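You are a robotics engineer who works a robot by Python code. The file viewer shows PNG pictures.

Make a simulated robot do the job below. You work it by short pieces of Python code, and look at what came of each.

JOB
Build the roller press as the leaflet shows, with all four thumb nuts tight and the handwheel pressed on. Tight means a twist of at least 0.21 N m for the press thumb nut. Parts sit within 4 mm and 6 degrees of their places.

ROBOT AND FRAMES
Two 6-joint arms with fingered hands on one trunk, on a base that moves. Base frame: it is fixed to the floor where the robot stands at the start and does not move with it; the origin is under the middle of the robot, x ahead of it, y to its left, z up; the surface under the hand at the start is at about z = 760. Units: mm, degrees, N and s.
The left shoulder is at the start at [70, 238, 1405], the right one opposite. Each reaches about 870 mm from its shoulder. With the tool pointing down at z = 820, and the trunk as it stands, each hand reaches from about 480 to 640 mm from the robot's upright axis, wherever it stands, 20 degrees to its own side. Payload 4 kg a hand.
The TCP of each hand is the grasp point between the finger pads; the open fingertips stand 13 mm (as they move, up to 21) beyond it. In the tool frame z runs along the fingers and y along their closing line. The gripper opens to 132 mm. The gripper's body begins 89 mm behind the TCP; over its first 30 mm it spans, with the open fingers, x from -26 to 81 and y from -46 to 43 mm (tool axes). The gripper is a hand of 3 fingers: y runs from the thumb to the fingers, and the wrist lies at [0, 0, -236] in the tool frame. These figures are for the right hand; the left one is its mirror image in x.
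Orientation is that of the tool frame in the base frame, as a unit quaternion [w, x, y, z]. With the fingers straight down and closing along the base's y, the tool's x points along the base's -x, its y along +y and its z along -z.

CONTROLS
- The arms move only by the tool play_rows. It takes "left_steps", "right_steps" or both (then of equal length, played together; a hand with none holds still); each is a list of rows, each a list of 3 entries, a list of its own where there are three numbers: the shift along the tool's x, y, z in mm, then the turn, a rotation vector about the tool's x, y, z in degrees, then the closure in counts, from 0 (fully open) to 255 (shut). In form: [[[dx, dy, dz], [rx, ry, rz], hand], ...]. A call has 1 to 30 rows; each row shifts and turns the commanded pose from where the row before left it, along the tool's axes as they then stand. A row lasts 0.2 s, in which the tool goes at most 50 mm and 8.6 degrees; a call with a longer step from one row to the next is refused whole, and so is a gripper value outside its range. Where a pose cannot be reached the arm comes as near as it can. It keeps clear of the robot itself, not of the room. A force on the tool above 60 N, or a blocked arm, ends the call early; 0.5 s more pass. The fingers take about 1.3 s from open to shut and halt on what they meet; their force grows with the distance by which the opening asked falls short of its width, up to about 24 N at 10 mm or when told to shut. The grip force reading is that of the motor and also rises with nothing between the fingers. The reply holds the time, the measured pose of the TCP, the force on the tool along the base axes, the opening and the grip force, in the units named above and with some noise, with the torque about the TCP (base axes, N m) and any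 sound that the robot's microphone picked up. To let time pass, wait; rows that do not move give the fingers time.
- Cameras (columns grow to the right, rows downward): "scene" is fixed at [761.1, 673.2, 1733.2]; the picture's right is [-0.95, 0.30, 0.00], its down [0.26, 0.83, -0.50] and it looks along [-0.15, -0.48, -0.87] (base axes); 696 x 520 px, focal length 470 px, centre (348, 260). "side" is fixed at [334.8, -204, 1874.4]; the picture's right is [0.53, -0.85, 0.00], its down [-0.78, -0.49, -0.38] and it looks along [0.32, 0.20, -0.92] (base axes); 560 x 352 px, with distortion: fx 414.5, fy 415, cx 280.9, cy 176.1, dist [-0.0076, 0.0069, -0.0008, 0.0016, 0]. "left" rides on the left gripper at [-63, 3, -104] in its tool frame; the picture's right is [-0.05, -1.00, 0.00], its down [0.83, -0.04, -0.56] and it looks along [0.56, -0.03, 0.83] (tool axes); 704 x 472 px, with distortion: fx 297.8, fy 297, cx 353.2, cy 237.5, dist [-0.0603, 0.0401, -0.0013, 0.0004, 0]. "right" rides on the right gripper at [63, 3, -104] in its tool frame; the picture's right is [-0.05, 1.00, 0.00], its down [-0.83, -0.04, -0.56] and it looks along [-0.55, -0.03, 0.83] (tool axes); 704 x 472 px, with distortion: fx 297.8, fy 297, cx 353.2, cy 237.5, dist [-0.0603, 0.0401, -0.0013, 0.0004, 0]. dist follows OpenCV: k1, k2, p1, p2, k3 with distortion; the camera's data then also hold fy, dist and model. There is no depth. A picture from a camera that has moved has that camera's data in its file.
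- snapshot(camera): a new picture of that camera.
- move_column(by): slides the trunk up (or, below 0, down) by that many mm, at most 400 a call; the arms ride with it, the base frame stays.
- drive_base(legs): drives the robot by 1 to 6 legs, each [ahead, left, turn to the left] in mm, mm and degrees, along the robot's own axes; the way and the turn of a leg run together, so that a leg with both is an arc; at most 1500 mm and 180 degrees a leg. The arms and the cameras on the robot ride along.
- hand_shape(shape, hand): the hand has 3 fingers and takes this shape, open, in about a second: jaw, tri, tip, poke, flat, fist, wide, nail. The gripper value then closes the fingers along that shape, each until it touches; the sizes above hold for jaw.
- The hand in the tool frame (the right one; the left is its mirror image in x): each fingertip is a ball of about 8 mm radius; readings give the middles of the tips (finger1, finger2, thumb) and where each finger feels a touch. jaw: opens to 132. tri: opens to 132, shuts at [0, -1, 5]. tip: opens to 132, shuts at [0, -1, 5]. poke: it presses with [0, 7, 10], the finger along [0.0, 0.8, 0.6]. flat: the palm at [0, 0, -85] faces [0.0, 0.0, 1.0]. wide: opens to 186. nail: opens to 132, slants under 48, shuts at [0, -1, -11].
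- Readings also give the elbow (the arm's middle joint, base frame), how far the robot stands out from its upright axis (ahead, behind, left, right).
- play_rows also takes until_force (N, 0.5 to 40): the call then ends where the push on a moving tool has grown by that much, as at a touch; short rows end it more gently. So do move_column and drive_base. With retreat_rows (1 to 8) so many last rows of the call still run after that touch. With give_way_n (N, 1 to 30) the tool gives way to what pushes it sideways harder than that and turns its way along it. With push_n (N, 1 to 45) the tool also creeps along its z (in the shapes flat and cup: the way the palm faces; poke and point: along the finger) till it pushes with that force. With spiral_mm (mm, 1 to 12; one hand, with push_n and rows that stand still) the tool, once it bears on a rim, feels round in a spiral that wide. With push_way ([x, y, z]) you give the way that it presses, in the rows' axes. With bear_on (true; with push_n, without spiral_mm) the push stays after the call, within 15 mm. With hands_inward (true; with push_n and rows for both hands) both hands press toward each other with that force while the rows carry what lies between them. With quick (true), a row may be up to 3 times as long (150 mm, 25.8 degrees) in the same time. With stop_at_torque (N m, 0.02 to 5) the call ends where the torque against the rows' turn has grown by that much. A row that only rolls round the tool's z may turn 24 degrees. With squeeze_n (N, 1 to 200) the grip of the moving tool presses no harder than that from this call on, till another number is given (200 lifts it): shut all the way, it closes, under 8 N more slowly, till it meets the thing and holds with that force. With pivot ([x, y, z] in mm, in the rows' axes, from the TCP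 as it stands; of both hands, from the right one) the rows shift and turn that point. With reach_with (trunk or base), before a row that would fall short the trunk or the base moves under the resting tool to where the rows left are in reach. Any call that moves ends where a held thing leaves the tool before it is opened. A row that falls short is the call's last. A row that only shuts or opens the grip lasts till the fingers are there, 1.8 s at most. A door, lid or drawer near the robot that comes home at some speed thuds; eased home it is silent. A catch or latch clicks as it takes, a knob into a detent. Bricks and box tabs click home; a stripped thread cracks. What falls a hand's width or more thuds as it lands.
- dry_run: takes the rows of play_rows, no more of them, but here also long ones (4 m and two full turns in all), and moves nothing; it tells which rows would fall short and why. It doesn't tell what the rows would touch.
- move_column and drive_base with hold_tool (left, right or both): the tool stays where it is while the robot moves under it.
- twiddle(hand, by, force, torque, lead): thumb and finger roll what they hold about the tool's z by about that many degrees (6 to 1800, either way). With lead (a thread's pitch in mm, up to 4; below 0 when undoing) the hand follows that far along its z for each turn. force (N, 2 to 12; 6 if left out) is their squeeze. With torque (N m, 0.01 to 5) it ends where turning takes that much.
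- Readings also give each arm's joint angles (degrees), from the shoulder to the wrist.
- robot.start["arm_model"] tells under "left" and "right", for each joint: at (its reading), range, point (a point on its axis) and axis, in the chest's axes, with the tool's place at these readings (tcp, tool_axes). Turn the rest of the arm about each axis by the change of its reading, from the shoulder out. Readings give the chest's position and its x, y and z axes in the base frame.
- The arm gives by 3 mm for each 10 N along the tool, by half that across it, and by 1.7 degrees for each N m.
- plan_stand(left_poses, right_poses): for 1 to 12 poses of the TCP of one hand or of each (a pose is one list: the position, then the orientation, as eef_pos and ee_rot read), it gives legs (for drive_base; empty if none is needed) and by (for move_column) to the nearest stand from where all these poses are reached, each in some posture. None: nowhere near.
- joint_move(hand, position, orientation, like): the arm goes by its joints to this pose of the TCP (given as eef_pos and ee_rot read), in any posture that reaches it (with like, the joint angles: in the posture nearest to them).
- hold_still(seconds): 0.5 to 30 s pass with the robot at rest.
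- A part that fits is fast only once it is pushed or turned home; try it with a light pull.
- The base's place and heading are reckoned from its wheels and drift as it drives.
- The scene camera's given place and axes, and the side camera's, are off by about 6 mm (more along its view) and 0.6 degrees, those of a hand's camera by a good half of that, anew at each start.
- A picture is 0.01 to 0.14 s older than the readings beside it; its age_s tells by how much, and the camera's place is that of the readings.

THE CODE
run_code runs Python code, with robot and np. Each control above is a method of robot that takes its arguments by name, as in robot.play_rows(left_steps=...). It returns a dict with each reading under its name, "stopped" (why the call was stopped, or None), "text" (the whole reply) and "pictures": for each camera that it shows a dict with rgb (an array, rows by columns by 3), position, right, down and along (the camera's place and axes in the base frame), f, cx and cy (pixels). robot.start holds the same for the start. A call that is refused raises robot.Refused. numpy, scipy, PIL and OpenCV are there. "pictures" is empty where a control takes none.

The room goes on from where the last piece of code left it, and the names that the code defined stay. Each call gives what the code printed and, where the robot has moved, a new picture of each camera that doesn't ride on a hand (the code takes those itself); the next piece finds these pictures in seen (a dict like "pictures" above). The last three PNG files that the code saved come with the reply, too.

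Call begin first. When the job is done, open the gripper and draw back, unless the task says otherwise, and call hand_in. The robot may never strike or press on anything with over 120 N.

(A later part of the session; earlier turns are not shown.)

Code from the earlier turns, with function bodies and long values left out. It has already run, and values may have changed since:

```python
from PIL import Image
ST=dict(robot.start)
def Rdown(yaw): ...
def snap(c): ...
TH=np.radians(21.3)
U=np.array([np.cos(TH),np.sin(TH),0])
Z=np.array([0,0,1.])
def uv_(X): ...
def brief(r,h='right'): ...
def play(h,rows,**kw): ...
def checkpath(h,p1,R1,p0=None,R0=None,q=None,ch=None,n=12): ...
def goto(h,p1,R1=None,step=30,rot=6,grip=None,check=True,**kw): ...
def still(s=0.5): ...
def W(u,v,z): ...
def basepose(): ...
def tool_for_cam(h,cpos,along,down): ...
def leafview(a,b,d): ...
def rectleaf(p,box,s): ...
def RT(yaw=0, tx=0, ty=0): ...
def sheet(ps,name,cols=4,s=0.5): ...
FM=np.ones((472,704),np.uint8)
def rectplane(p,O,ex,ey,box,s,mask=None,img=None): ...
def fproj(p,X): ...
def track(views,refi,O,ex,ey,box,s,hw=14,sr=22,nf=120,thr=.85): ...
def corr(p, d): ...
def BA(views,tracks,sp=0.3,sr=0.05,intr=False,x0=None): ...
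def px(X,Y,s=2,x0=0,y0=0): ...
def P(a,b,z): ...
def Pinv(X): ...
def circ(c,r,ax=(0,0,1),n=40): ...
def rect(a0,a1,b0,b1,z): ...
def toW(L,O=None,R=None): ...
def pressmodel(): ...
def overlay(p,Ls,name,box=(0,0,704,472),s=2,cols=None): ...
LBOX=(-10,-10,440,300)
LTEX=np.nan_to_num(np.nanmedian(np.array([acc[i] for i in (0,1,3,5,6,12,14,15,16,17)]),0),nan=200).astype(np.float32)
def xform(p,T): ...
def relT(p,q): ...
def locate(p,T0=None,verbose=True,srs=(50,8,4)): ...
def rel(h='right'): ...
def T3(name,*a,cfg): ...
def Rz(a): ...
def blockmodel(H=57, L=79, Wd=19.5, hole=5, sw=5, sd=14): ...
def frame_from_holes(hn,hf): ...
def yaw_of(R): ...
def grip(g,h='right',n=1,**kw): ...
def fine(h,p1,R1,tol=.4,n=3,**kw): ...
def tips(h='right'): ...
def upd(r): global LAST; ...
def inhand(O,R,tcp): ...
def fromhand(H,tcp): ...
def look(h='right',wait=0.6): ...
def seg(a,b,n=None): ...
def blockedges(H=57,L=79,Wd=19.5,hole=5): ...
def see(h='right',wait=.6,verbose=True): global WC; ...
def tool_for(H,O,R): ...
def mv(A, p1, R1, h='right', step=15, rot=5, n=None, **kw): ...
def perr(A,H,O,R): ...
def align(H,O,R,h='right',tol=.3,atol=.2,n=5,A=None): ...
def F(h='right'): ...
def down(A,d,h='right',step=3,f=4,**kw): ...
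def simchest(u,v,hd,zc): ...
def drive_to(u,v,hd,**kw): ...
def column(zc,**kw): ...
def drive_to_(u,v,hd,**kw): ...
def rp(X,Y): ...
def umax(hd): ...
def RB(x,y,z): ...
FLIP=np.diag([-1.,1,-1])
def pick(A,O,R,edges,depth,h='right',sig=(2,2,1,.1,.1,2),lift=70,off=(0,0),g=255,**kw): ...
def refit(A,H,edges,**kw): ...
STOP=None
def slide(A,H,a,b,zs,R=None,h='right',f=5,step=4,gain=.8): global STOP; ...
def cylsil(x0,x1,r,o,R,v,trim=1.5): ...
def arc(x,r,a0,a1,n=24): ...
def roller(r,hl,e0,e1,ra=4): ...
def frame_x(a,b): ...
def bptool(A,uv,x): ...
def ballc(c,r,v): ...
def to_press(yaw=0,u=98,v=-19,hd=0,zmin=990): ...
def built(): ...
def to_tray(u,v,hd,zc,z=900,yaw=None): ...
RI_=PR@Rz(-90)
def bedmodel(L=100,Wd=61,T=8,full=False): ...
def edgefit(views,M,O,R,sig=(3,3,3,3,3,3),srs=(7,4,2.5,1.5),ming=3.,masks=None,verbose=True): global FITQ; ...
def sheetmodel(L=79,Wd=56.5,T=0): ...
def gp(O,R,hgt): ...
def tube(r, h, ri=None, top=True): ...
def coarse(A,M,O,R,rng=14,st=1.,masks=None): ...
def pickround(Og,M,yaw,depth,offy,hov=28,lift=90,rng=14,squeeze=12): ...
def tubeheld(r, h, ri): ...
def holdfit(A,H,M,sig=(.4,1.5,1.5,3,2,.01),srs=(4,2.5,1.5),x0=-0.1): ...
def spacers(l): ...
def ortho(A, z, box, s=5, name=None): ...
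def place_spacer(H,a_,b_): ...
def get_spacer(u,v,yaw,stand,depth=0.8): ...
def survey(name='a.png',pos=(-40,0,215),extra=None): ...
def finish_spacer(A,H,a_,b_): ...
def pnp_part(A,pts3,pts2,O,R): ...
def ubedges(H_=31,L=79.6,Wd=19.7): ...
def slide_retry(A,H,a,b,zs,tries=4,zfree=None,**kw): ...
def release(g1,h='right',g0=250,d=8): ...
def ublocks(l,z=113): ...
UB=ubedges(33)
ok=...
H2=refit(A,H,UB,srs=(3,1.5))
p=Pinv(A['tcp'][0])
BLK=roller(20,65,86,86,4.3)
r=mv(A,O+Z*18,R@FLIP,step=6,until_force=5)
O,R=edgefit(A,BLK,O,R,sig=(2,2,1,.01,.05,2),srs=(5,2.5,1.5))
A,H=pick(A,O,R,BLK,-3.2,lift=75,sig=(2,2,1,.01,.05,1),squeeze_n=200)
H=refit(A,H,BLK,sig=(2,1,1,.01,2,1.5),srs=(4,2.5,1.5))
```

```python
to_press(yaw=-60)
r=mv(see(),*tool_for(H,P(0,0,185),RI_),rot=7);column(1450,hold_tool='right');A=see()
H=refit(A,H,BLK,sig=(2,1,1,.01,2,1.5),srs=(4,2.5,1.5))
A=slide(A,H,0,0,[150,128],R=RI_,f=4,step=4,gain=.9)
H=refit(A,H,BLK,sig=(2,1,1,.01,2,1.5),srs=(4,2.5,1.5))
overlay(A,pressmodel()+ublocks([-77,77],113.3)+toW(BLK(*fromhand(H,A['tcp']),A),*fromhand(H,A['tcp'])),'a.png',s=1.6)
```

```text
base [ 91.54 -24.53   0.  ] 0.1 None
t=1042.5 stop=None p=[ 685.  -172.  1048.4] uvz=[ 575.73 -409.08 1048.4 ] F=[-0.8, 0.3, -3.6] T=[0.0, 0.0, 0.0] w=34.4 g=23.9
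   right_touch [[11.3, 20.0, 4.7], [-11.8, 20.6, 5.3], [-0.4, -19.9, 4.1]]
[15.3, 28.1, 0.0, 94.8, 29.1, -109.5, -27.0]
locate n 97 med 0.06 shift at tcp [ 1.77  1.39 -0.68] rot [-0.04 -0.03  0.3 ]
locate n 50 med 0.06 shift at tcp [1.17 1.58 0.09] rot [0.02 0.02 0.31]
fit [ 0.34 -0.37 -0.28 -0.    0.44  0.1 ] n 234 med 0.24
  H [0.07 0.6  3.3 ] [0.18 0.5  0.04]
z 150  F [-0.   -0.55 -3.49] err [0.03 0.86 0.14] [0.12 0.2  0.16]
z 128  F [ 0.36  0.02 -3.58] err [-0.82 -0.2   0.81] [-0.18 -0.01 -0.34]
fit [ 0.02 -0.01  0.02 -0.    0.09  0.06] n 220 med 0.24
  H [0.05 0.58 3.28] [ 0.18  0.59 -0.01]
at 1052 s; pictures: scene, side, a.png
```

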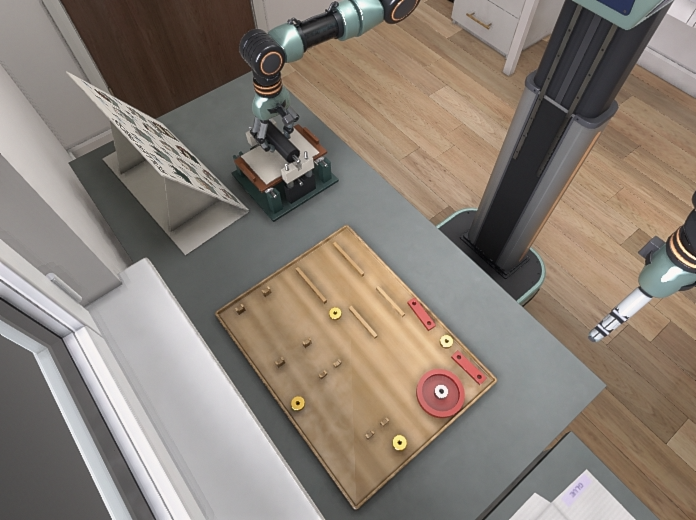

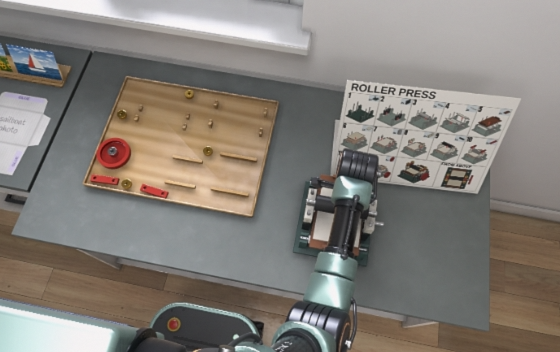

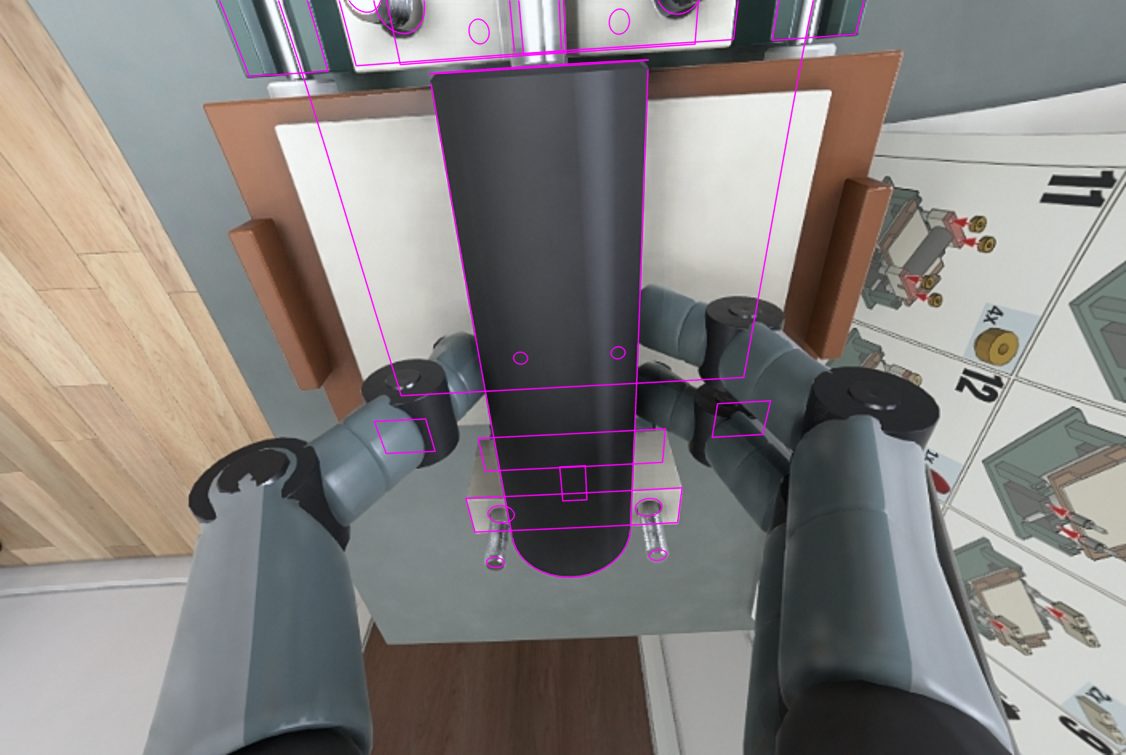

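```python
import inspect
A=see(); print(perr(A,H,P(0,0,128),RI_)); tips()
A=slide(A,H,0,0,[118,110],R=RI_,f=4,step=3)
Image.fromarray(A['rgb']).resize((1408,944),Image.BICUBIC).save('a.png')
```

```text
locate n 28 med 0.05 shift at tcp [ 1.45  3.13 -0.25] rot [ 0.06 -0.03  0.27]
(array([-0.86, -0.23,  0.79]), array([-0.1 , -0.01, -0.29]))
34.4 23.9 [[11.7, 25.8, 5.2], [-11.6, 25.8, 4.8], [0.6, -25.6, 4.3]] {'right_touch': [[11.8, 20.5, 5.3], [-11.9, 19.7, 4.9], [-0.2, -19.0, 4.0]]}
z 118  F [-0.11  0.19 -3.54] err [ 0.05 -0.58 -1.03] [-0.14  0.09  0.19]
z 110  F [-0.22  0.11 -3.63] err [ 0.55 -0.02  0.8 ] [ 0.24 -0.04 -0.29]
at 1056 s; pictures: scene, side, a.png
```

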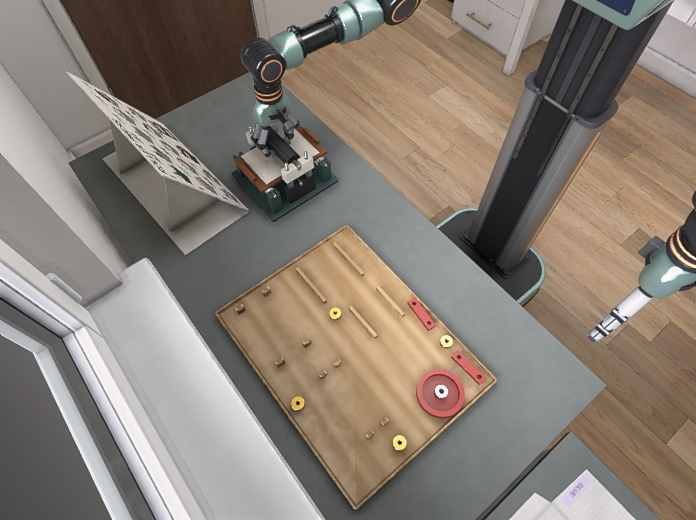

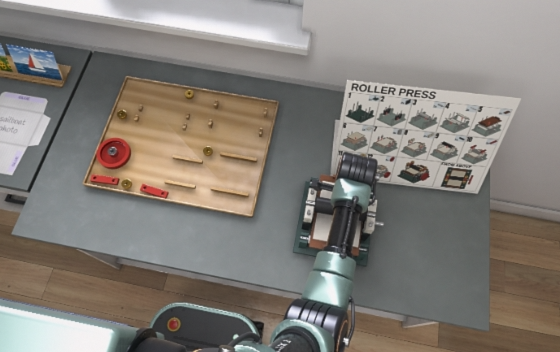

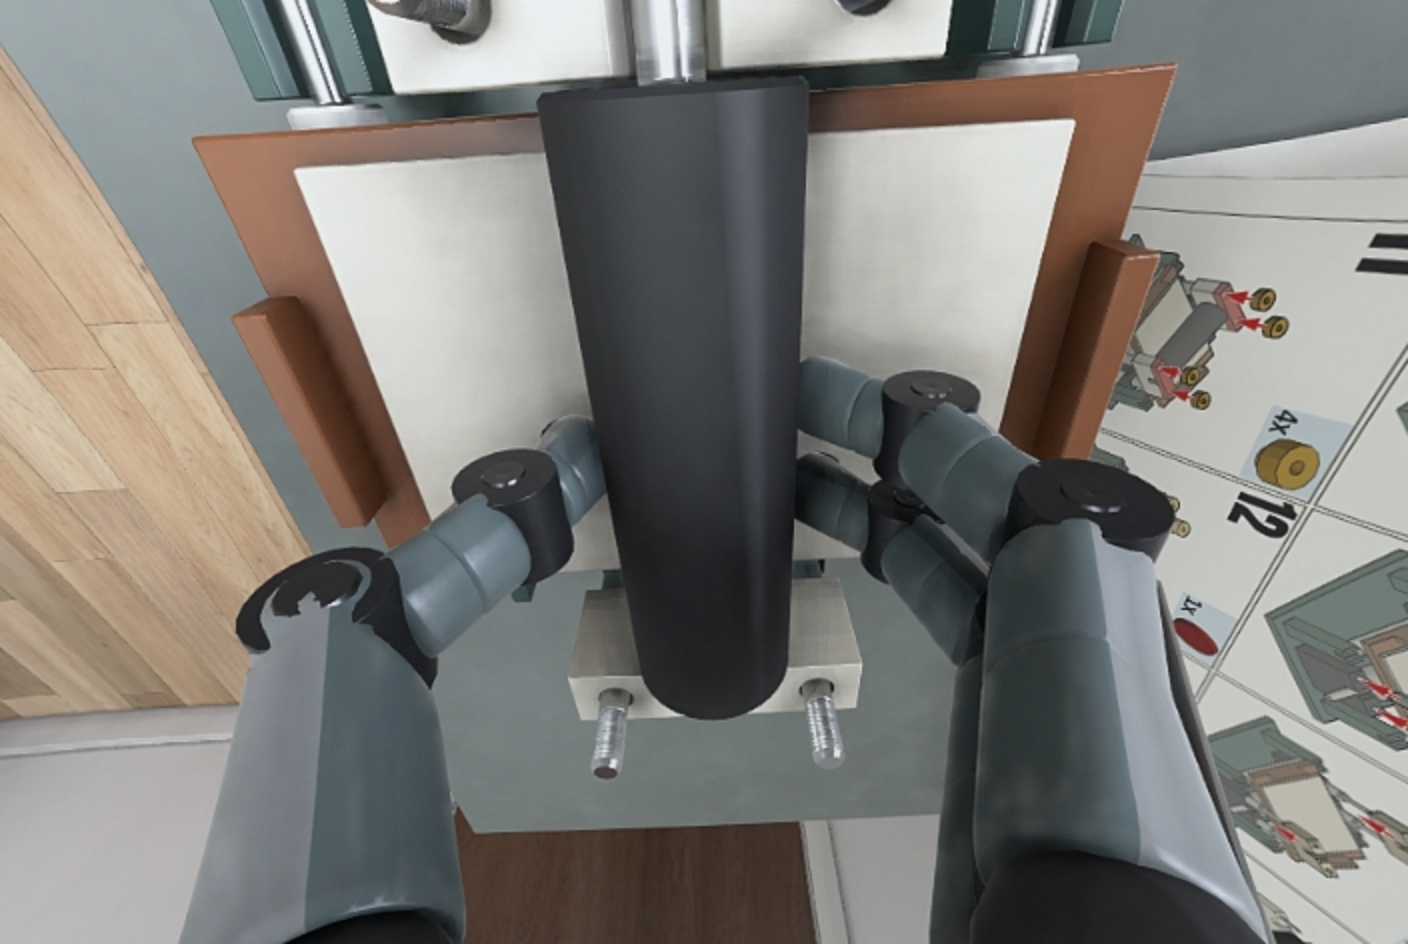

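```python
A=slide(A,H,0,0,[106,101,96],R=RI_,f=3,step=1.5)
print(Pinv(fromhand(H,A['tcp'])[0]), F(), ST['right_ft_torque'])
Image.fromarray(A['rgb']).resize((1408,944),Image.BICUBIC).save('a.png')
```

```text
z 106  F [ 0.26 -0.29 -3.52] err [-0.14  0.   -0.43] [ 0.24 -0.03  0.18]
z 101 STOP [-0.54 -0.54 -2.2 ] F [ 0.29  0.24 -2.49] err [-0.08  0.4   1.76] [-0.18  0.31  0.18]
[ -0.08   0.4  102.76] [ 0.29  0.24 -2.49] [0.0, -0.01, -0.01]
at 1060 s; pictures: scene, side, a.png
```

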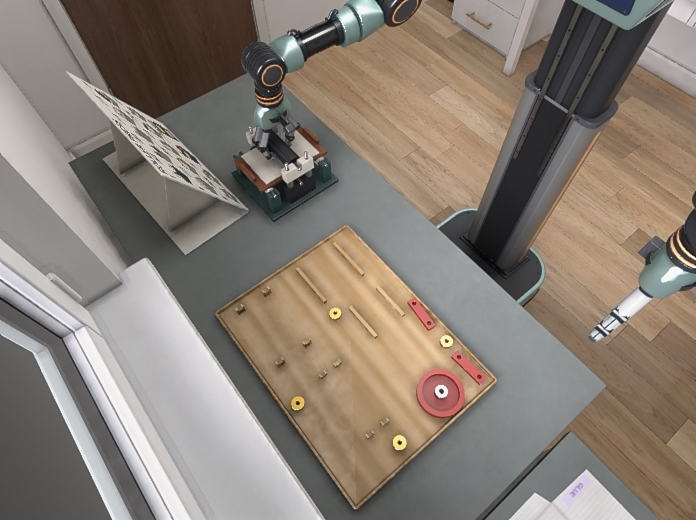

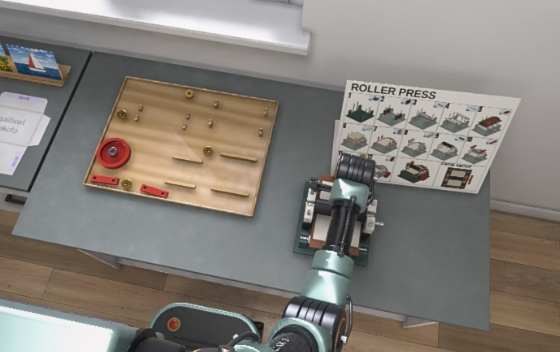

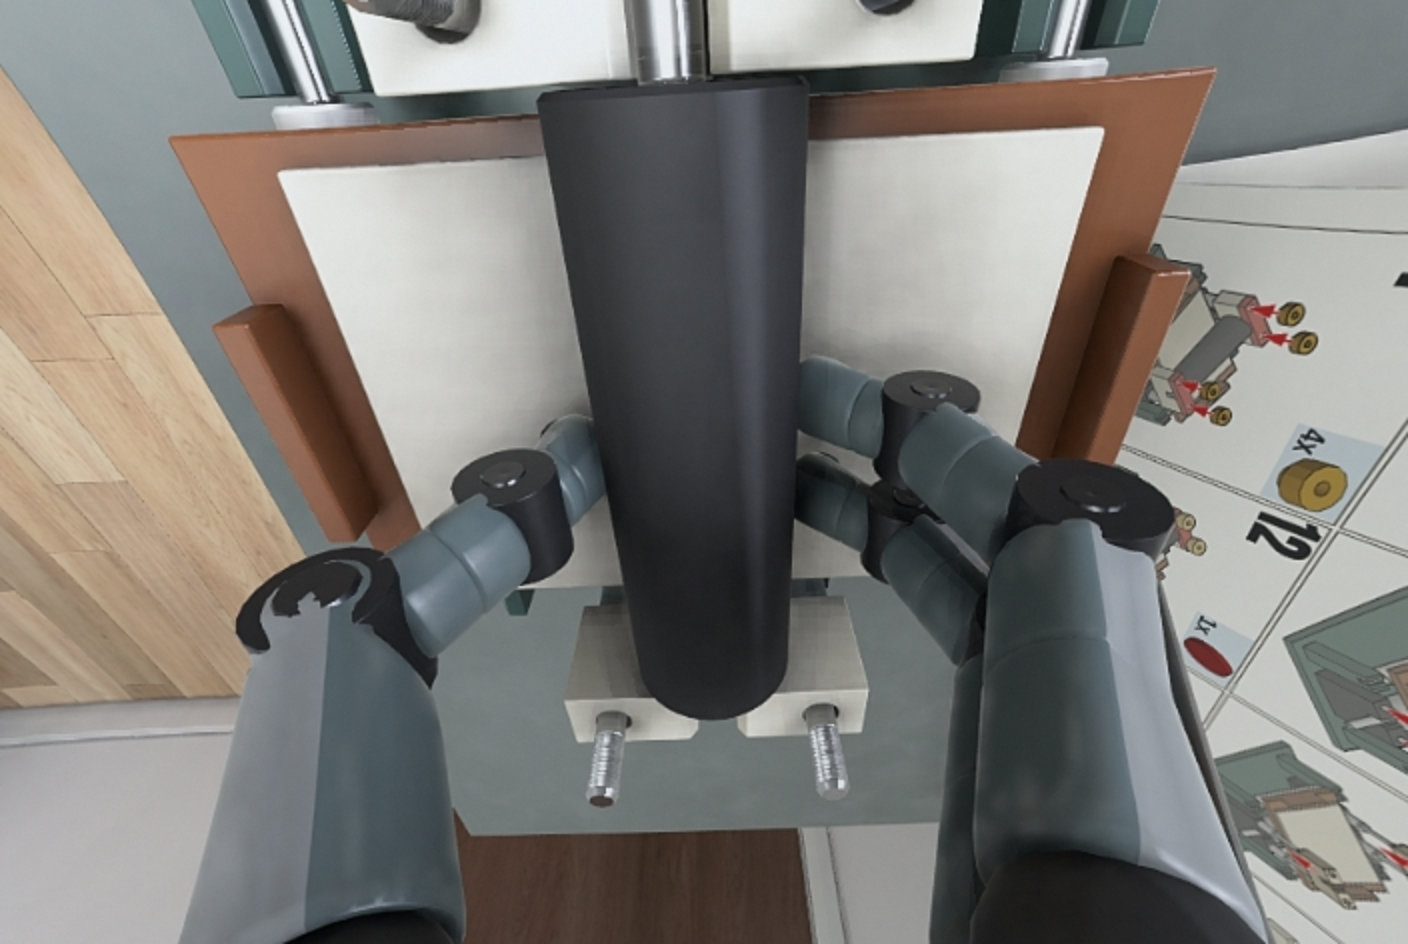

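```python
A=slide(A,H,0,0,[99.5],R=RI_,f=4,step=1)
print(Pinv(fromhand(H,A['tcp'])[0]), F(), ST['right_ft_torque'])
r=release(155);tips()
A=see();p,Rt=A['tcp']
r=mv(A,p+Z*20,Rt,step=5,until_force=5);brief(r)
r=mv(A,p+Z*40,Rt,step=10);brief(r)
A=survey()
```

```text
z 99.5 STOP [ 0.15 -0.17 -2.1 ] F [-0.61 -0.36 -2.32] err [-0.61  0.23  3.16] [-0.18  0.03 -0.06]
[ -0.61   0.23 102.66] [-0.61 -0.36 -2.32] [0.0, 0.01, -0.03]
50.5 0.0 [[12.2, 33.5, 6.0], [-11.5, 34.1, 5.2], [0.4, -35.3, 3.9]] {}
locate n 17 med 0.04 shift at tcp [1.9  1.65 1.03] rot [-0.01 -0.03  0.38]
t=1067.5 stop=None p=[ 685.1 -155.2  898.4] uvz=[ 581.93 -393.46  898.4 ] F=[-0.8, 0.8, 0.5] T=[0.0, 0.05, -0.01] w=50.5 g=0.1
t=1068.7 stop=None p=[ 684.9 -154.9  939.3] uvz=[ 581.85 -393.11  939.3 ] F=[-0.3, 0.2, 0.0] T=[0.01, 0.0, 0.03] w=50.5 g=0.0
locate n 107 med 0.05 shift at tcp [2.15 0.09 0.55] rot [ 0.03 -0.04  0.36]
bed [ 0.35 -0.25 75.23] 0.41 (157, 0.30960333447667465)
sheet [ 0.09 -2.49 78.98] -0.11 (179, 0.23724106131585246)
at 1075 s; pictures: scene, side, a.png
```

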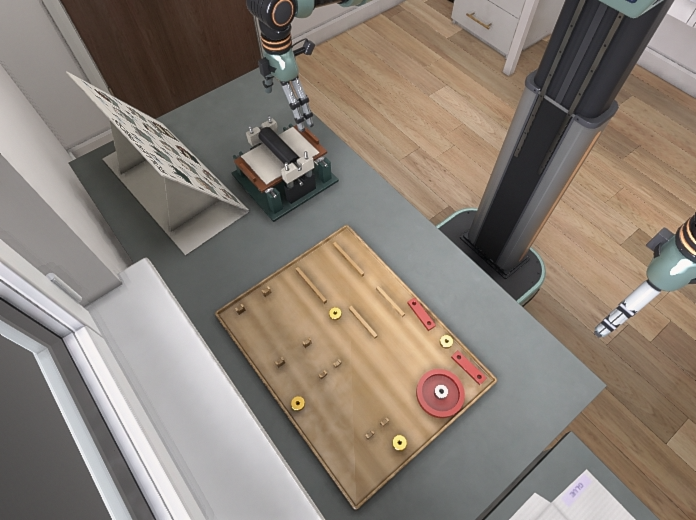

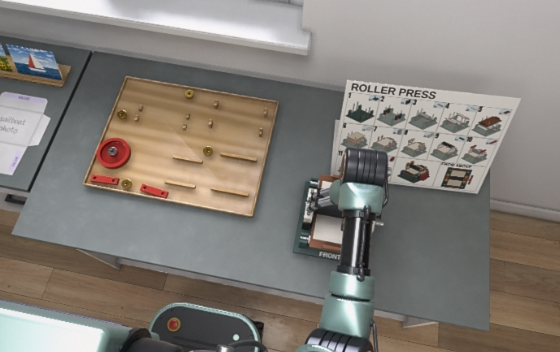

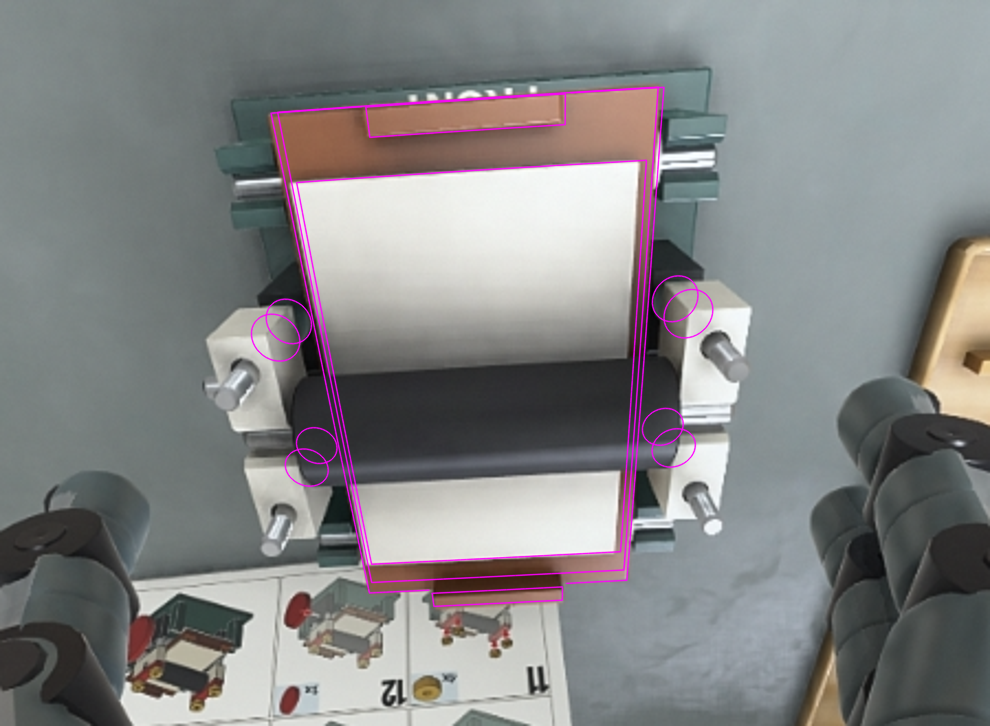

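```python
o,r_=edgefit(A,BLK,P(0,0,103),RI_,sig=(2,2,2,1,1,1),srs=(4,2.5,1.5),masks=FM);print(Pinv(o),FITQ)
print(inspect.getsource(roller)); print(BLK.__closure__ and [c.cell_contents for c in BLK.__closure__])
a=overlay(A,toW(BLK(o,r_,A),o,r_),'a.png',(200,100,500,280),4)
import os,glob
print(glob.glob('*.png'))
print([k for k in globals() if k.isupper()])
```

```text
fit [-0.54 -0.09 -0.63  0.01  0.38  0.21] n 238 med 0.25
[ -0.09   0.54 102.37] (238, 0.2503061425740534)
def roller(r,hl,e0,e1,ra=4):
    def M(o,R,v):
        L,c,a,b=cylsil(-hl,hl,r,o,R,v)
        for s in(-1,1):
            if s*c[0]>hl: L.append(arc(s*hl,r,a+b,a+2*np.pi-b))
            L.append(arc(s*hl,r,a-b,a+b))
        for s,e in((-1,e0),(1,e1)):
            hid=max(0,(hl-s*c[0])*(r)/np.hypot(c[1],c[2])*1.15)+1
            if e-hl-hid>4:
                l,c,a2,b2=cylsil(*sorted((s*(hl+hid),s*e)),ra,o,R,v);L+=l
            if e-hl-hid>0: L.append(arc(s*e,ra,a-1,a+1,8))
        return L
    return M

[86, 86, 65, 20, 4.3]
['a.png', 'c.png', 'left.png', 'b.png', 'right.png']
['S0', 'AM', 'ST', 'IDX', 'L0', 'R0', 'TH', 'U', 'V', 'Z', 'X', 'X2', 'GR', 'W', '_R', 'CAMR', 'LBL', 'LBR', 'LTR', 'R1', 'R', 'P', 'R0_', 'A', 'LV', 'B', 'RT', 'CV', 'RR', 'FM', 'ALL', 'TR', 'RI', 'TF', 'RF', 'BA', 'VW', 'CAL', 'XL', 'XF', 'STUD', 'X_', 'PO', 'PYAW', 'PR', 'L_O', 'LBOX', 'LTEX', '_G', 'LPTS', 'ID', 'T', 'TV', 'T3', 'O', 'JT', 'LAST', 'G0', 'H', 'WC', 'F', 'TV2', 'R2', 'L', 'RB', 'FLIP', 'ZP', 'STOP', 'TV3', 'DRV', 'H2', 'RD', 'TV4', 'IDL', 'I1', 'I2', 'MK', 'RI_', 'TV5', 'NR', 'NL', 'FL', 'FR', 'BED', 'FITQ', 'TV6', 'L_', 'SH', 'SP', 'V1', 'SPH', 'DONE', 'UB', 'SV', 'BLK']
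at 1075 s; pictures: a.png
```

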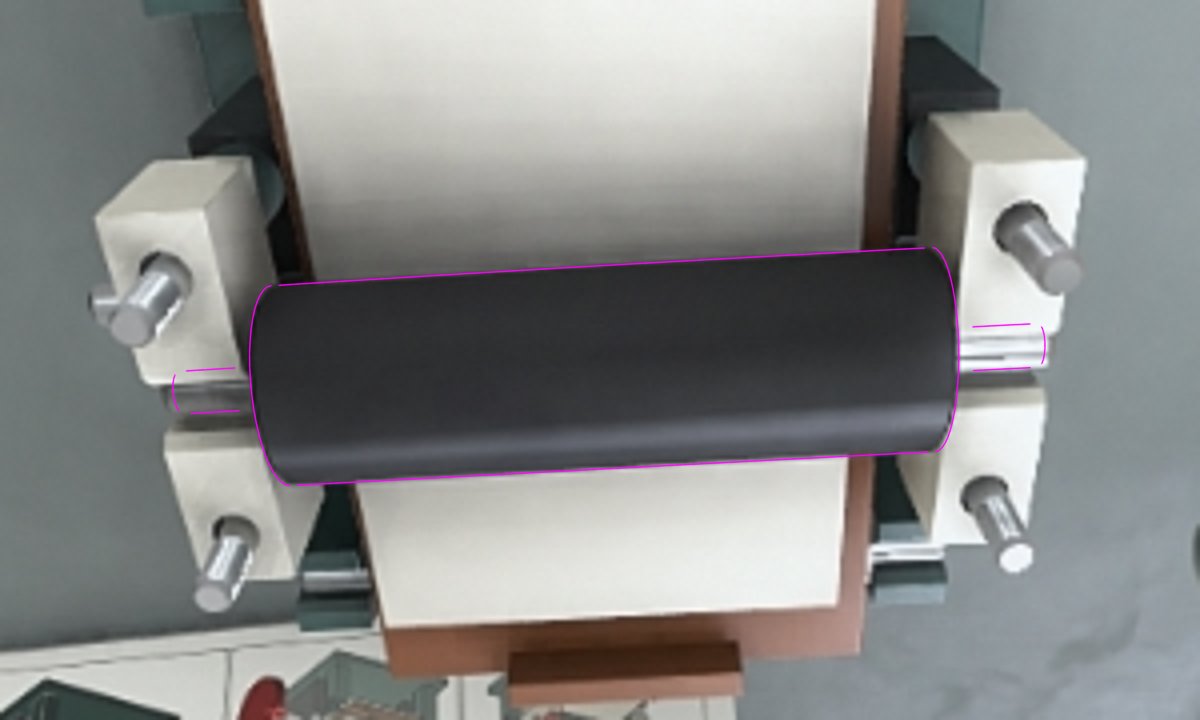

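```python
print(LTEX.shape if hasattr(LTEX,'shape') else type(LTEX), LBOX)
im=LTEX
im=np.clip(im,0,255).astype(np.uint8)
Image.fromarray(im).resize((im.shape[1]*2,im.shape[0]*2),Image.BICUBIC).save('a.png')
```

```text
(620, 900) (-10, -10, 440, 300)
at 1075 s; pictures: a.png
```

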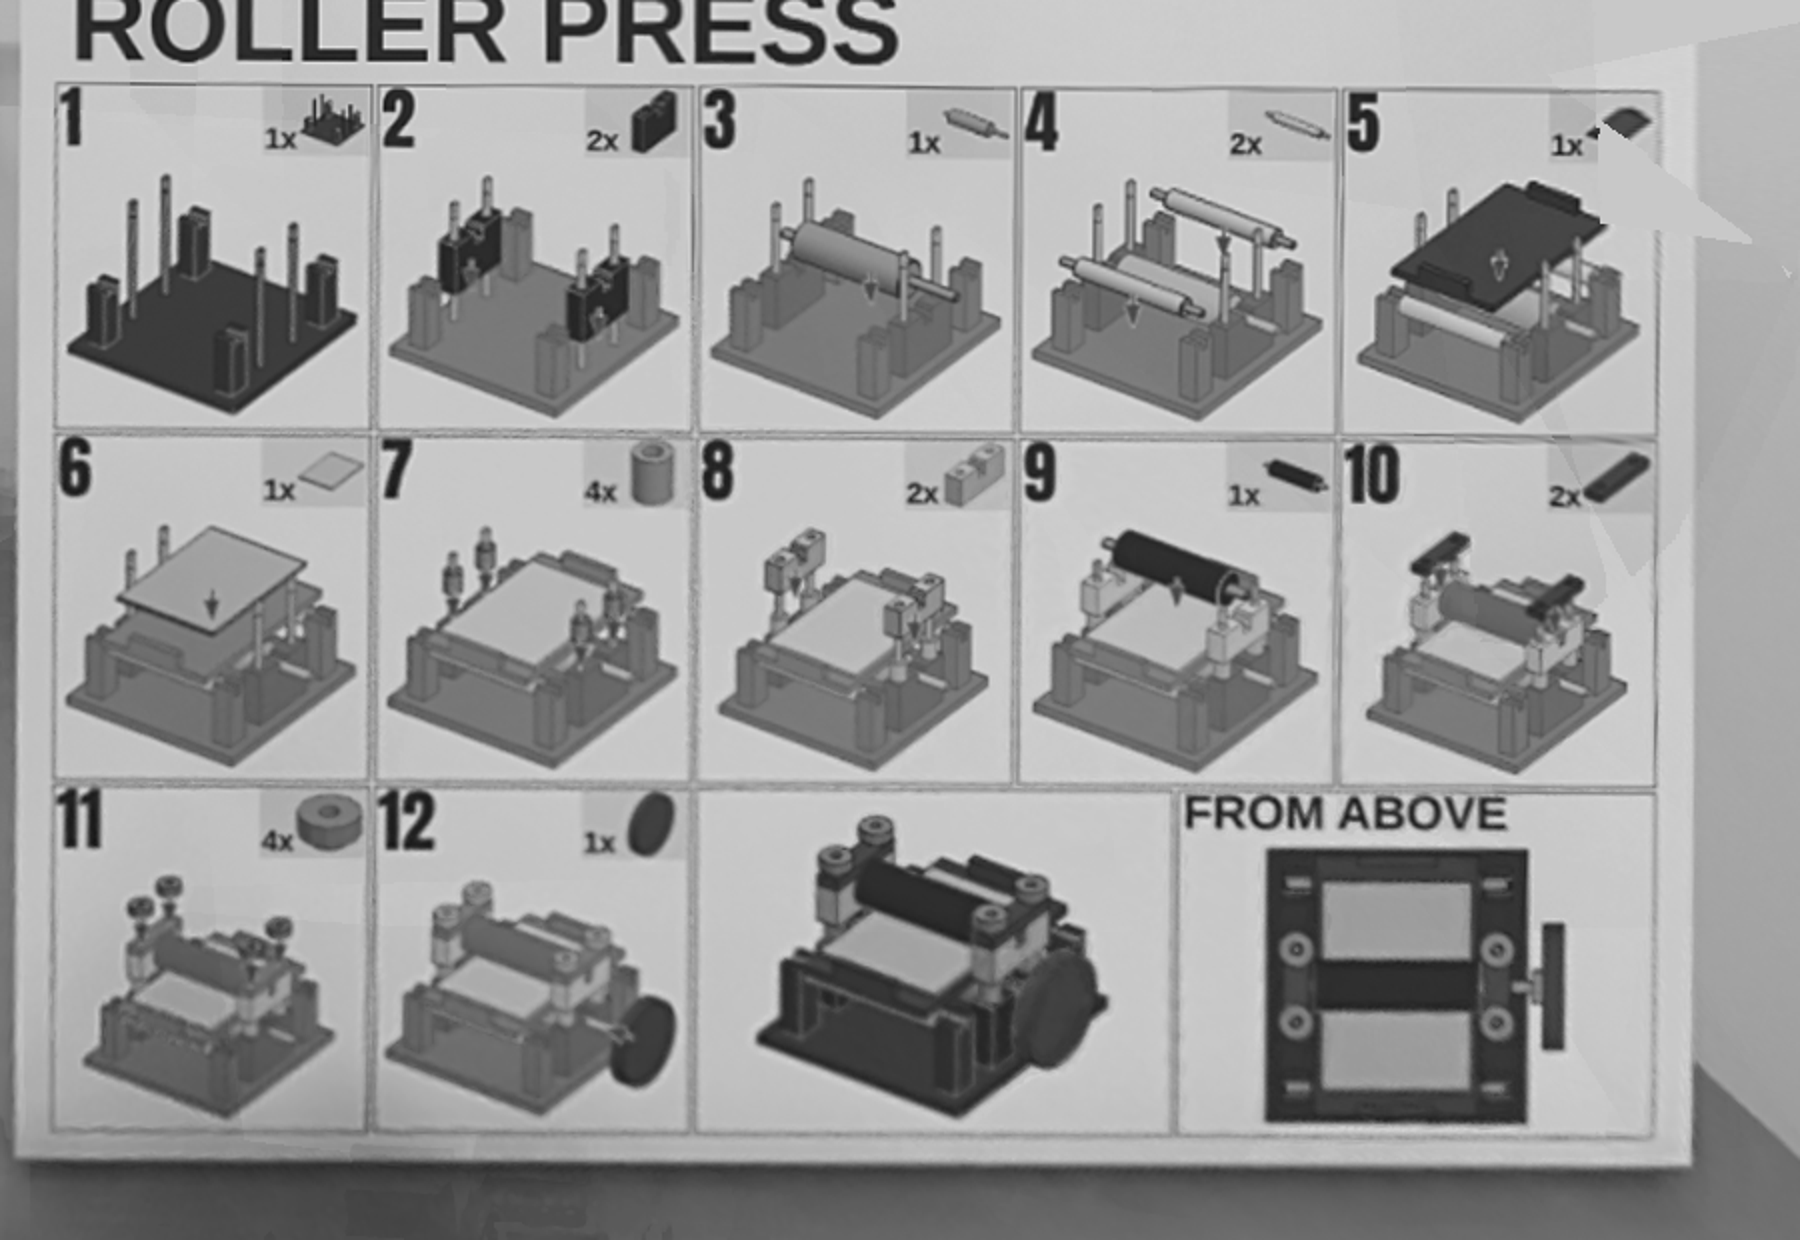

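```python
print(ST['right_joint angles'], ST['chest position'])
to_tray(85,60,48,1400,z=900,yaw=0)
r=goto('right',W(590,150,880),RT(0),rot=8);brief(r)
A=look();print(ST['right_joint angles'])
Image.fromarray(A['rgb']).resize((1408,944),Image.BICUBIC).save('a.png')
ortho(A,773,(530,700,60,330),5,'b.png')
```

```text
[6.4, 25.5, 0.0, 96.8, 26.1, -101.9, -86.7] [97.4, 15.3, 1468.2]
base [87.1  63.18  0.  ] 47.9 None
t=1082.0 stop=None p=[587.9 401.  921.4] uvz=[693.41 160.05 921.4 ] F=[-0.4, -0.2, 0.0] T=[-0.02, 0.02, 0.0] w=131.5 g=0.1
[12.7, 24.8, 0.0, 88.4, 24.8, -101.4, -42.8]
t=1083.2 stop=None p=[494.1 356.3 879.3] uvz=[589.78 152.48 879.3 ] F=[-0.2, 0.8, 0.1] T=[-0.02, 0.04, 0.01] w=131.5 g=0.0
[-2.8, 16.5, 0.0, 102.6, 16.8, -98.9, -38.5]
at 1084 s; pictures: scene, side, a.png, b.png
```

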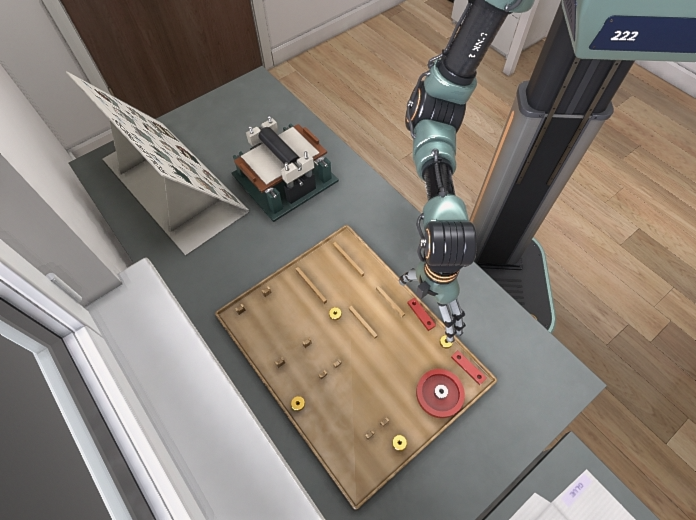

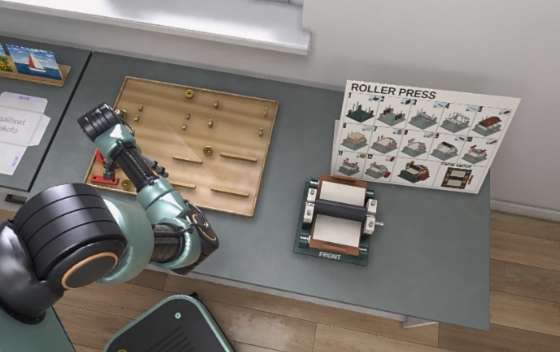

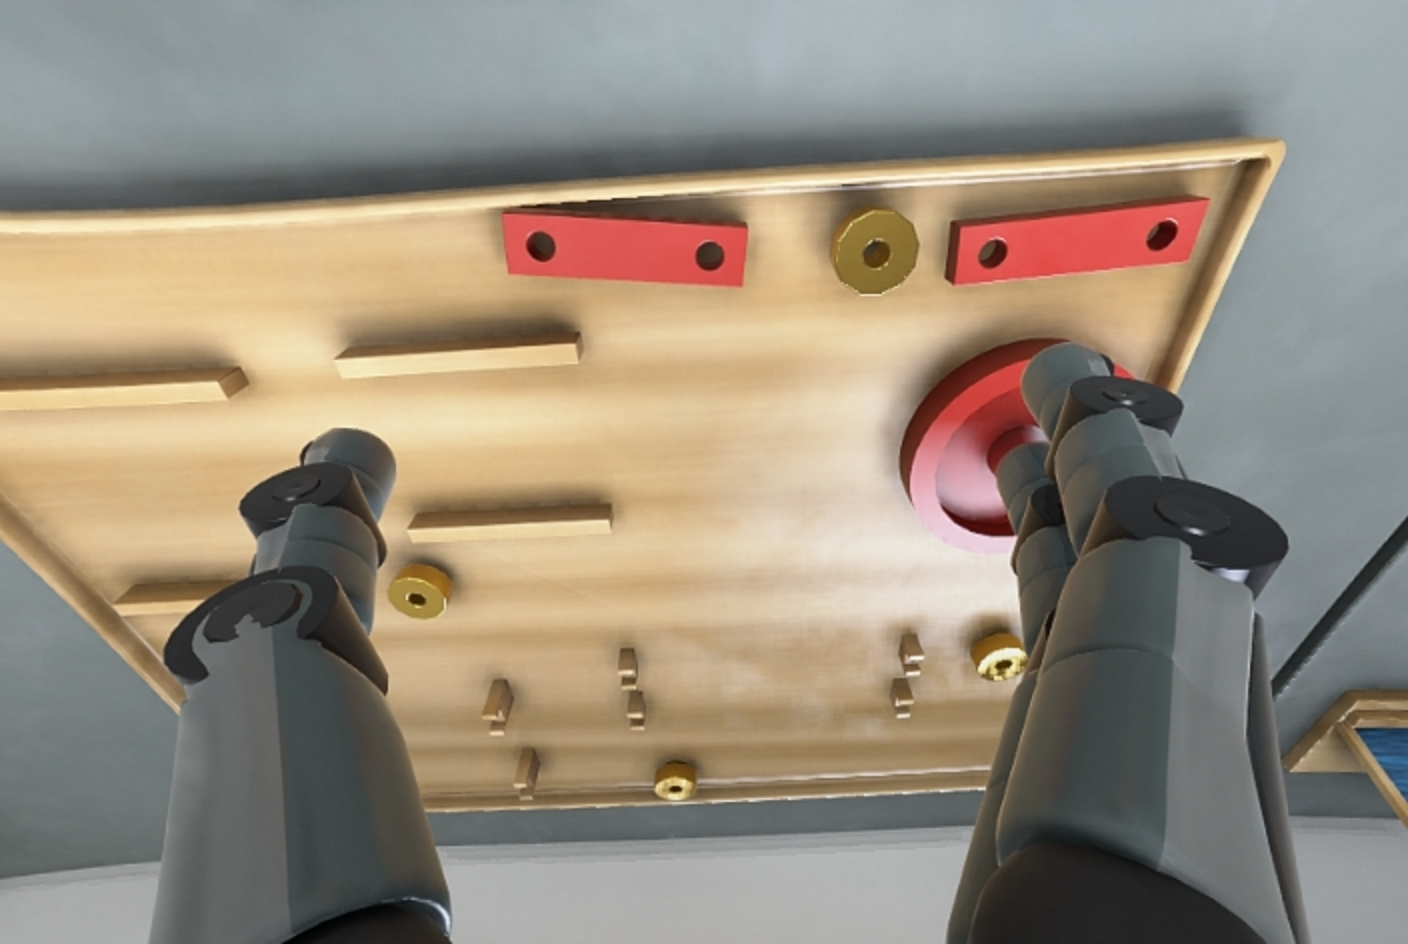

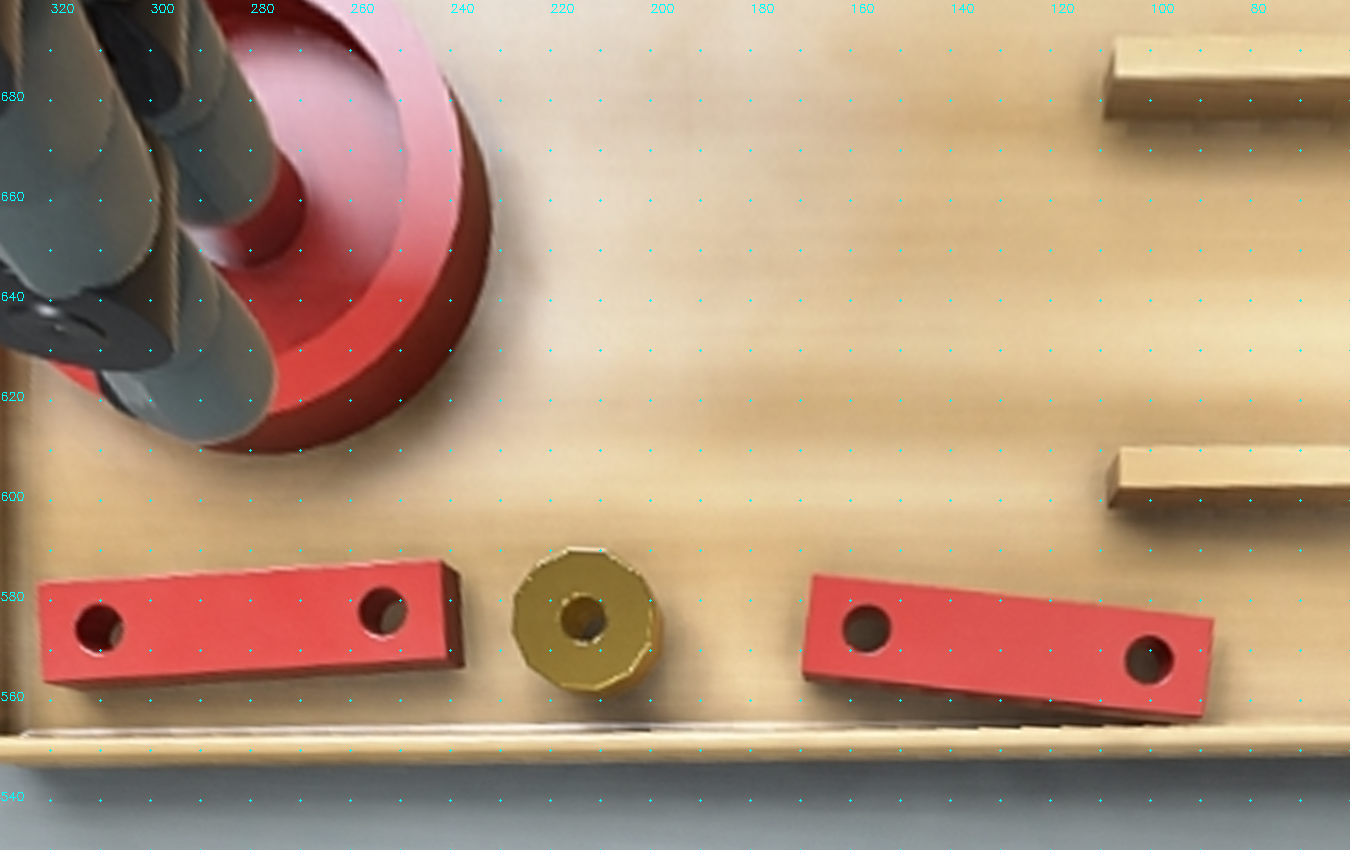

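```python
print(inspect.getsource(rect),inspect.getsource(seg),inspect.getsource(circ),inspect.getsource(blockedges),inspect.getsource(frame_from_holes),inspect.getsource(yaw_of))
def plate(L=40,Wd=10,t=8,rh=4.8):
    def M(o,R,v):
        c=R.T@(v['position']-o)
        Ls=[seg((-L+1,s*Wd,0),(L-1,s*Wd,0),30) for s in(1,-1)]+[seg((s*L,-Wd+1,0),(s*L,Wd-1,0),10) for s in(1,-1)]
        Ls+=[circ((s*28,0,0),rh,n=24) for s in(1,-1)]
        for s in(1,-1):
            if s*c[1]>Wd+25: Ls.append(seg((-L+1,s*Wd,-t),(L-1,s*Wd,-t),20))
            if s*c[0]>L+25: Ls.append(seg((s*L,-Wd+1,-t),(s*L,Wd-1,-t),8))
        return Ls
    return M
STRAP=plate()
A1=A
r=grip(60,n=2)
r=goto('right',W(560,110,830),RT(0),rot=8);A2=look()
r=goto('right',W(590,150,825),RT(-6),rot=8);A3=look()
O=W(571,130.5,774.5);R=Rz(np.degrees(TH)+83.5)
ims=[]
for a in (A1,A2,A3):
    o,r_=edgefit(a,STRAP,O,R,sig=(3,3,3,.1,.1,2),srs=(7,4,2.5,1.5));print(uv_(o),yaw_of(r_))
O,R=edgefit([A1,A2,A3],STRAP,O,R,sig=(3,3,3,.1,.1,2),srs=(7,4,2.5,1.5));print(uv_(O),yaw_of(R))
overlay(A2,toW(STRAP(O,R,A2),O,R),'a.png',(200,40,704,330),3)
overlay(A3,toW(STRAP(O,R,A3),O,R),'b.png',(130,20,634,310),3)
```

```text
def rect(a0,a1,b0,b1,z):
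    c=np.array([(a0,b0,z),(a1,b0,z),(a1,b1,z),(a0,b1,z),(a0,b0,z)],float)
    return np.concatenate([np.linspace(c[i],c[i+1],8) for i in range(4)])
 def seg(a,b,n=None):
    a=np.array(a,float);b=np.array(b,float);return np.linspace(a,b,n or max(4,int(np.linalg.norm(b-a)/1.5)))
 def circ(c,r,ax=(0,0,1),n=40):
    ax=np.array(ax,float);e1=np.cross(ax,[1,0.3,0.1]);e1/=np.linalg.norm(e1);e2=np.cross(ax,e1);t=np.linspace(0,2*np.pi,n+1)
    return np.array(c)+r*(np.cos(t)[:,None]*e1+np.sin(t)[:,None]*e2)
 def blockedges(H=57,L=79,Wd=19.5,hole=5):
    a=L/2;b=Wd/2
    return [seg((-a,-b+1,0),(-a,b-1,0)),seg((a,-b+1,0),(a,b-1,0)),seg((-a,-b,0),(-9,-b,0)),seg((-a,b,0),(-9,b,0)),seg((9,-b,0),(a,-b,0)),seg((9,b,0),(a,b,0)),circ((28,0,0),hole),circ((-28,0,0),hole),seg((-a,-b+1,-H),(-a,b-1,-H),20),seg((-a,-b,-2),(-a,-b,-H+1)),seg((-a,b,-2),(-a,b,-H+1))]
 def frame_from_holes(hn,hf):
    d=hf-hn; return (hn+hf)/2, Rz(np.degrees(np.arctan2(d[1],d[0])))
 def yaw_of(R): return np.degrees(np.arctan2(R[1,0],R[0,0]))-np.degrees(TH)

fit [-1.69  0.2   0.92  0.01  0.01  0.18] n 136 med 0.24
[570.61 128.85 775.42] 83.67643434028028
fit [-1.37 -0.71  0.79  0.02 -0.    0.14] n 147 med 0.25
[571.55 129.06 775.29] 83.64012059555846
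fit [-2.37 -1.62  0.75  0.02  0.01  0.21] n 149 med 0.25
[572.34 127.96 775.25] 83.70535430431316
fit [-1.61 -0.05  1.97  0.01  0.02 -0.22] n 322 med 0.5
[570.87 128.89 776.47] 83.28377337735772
at 1088 s; pictures: scene, side, a.png, b.png
```

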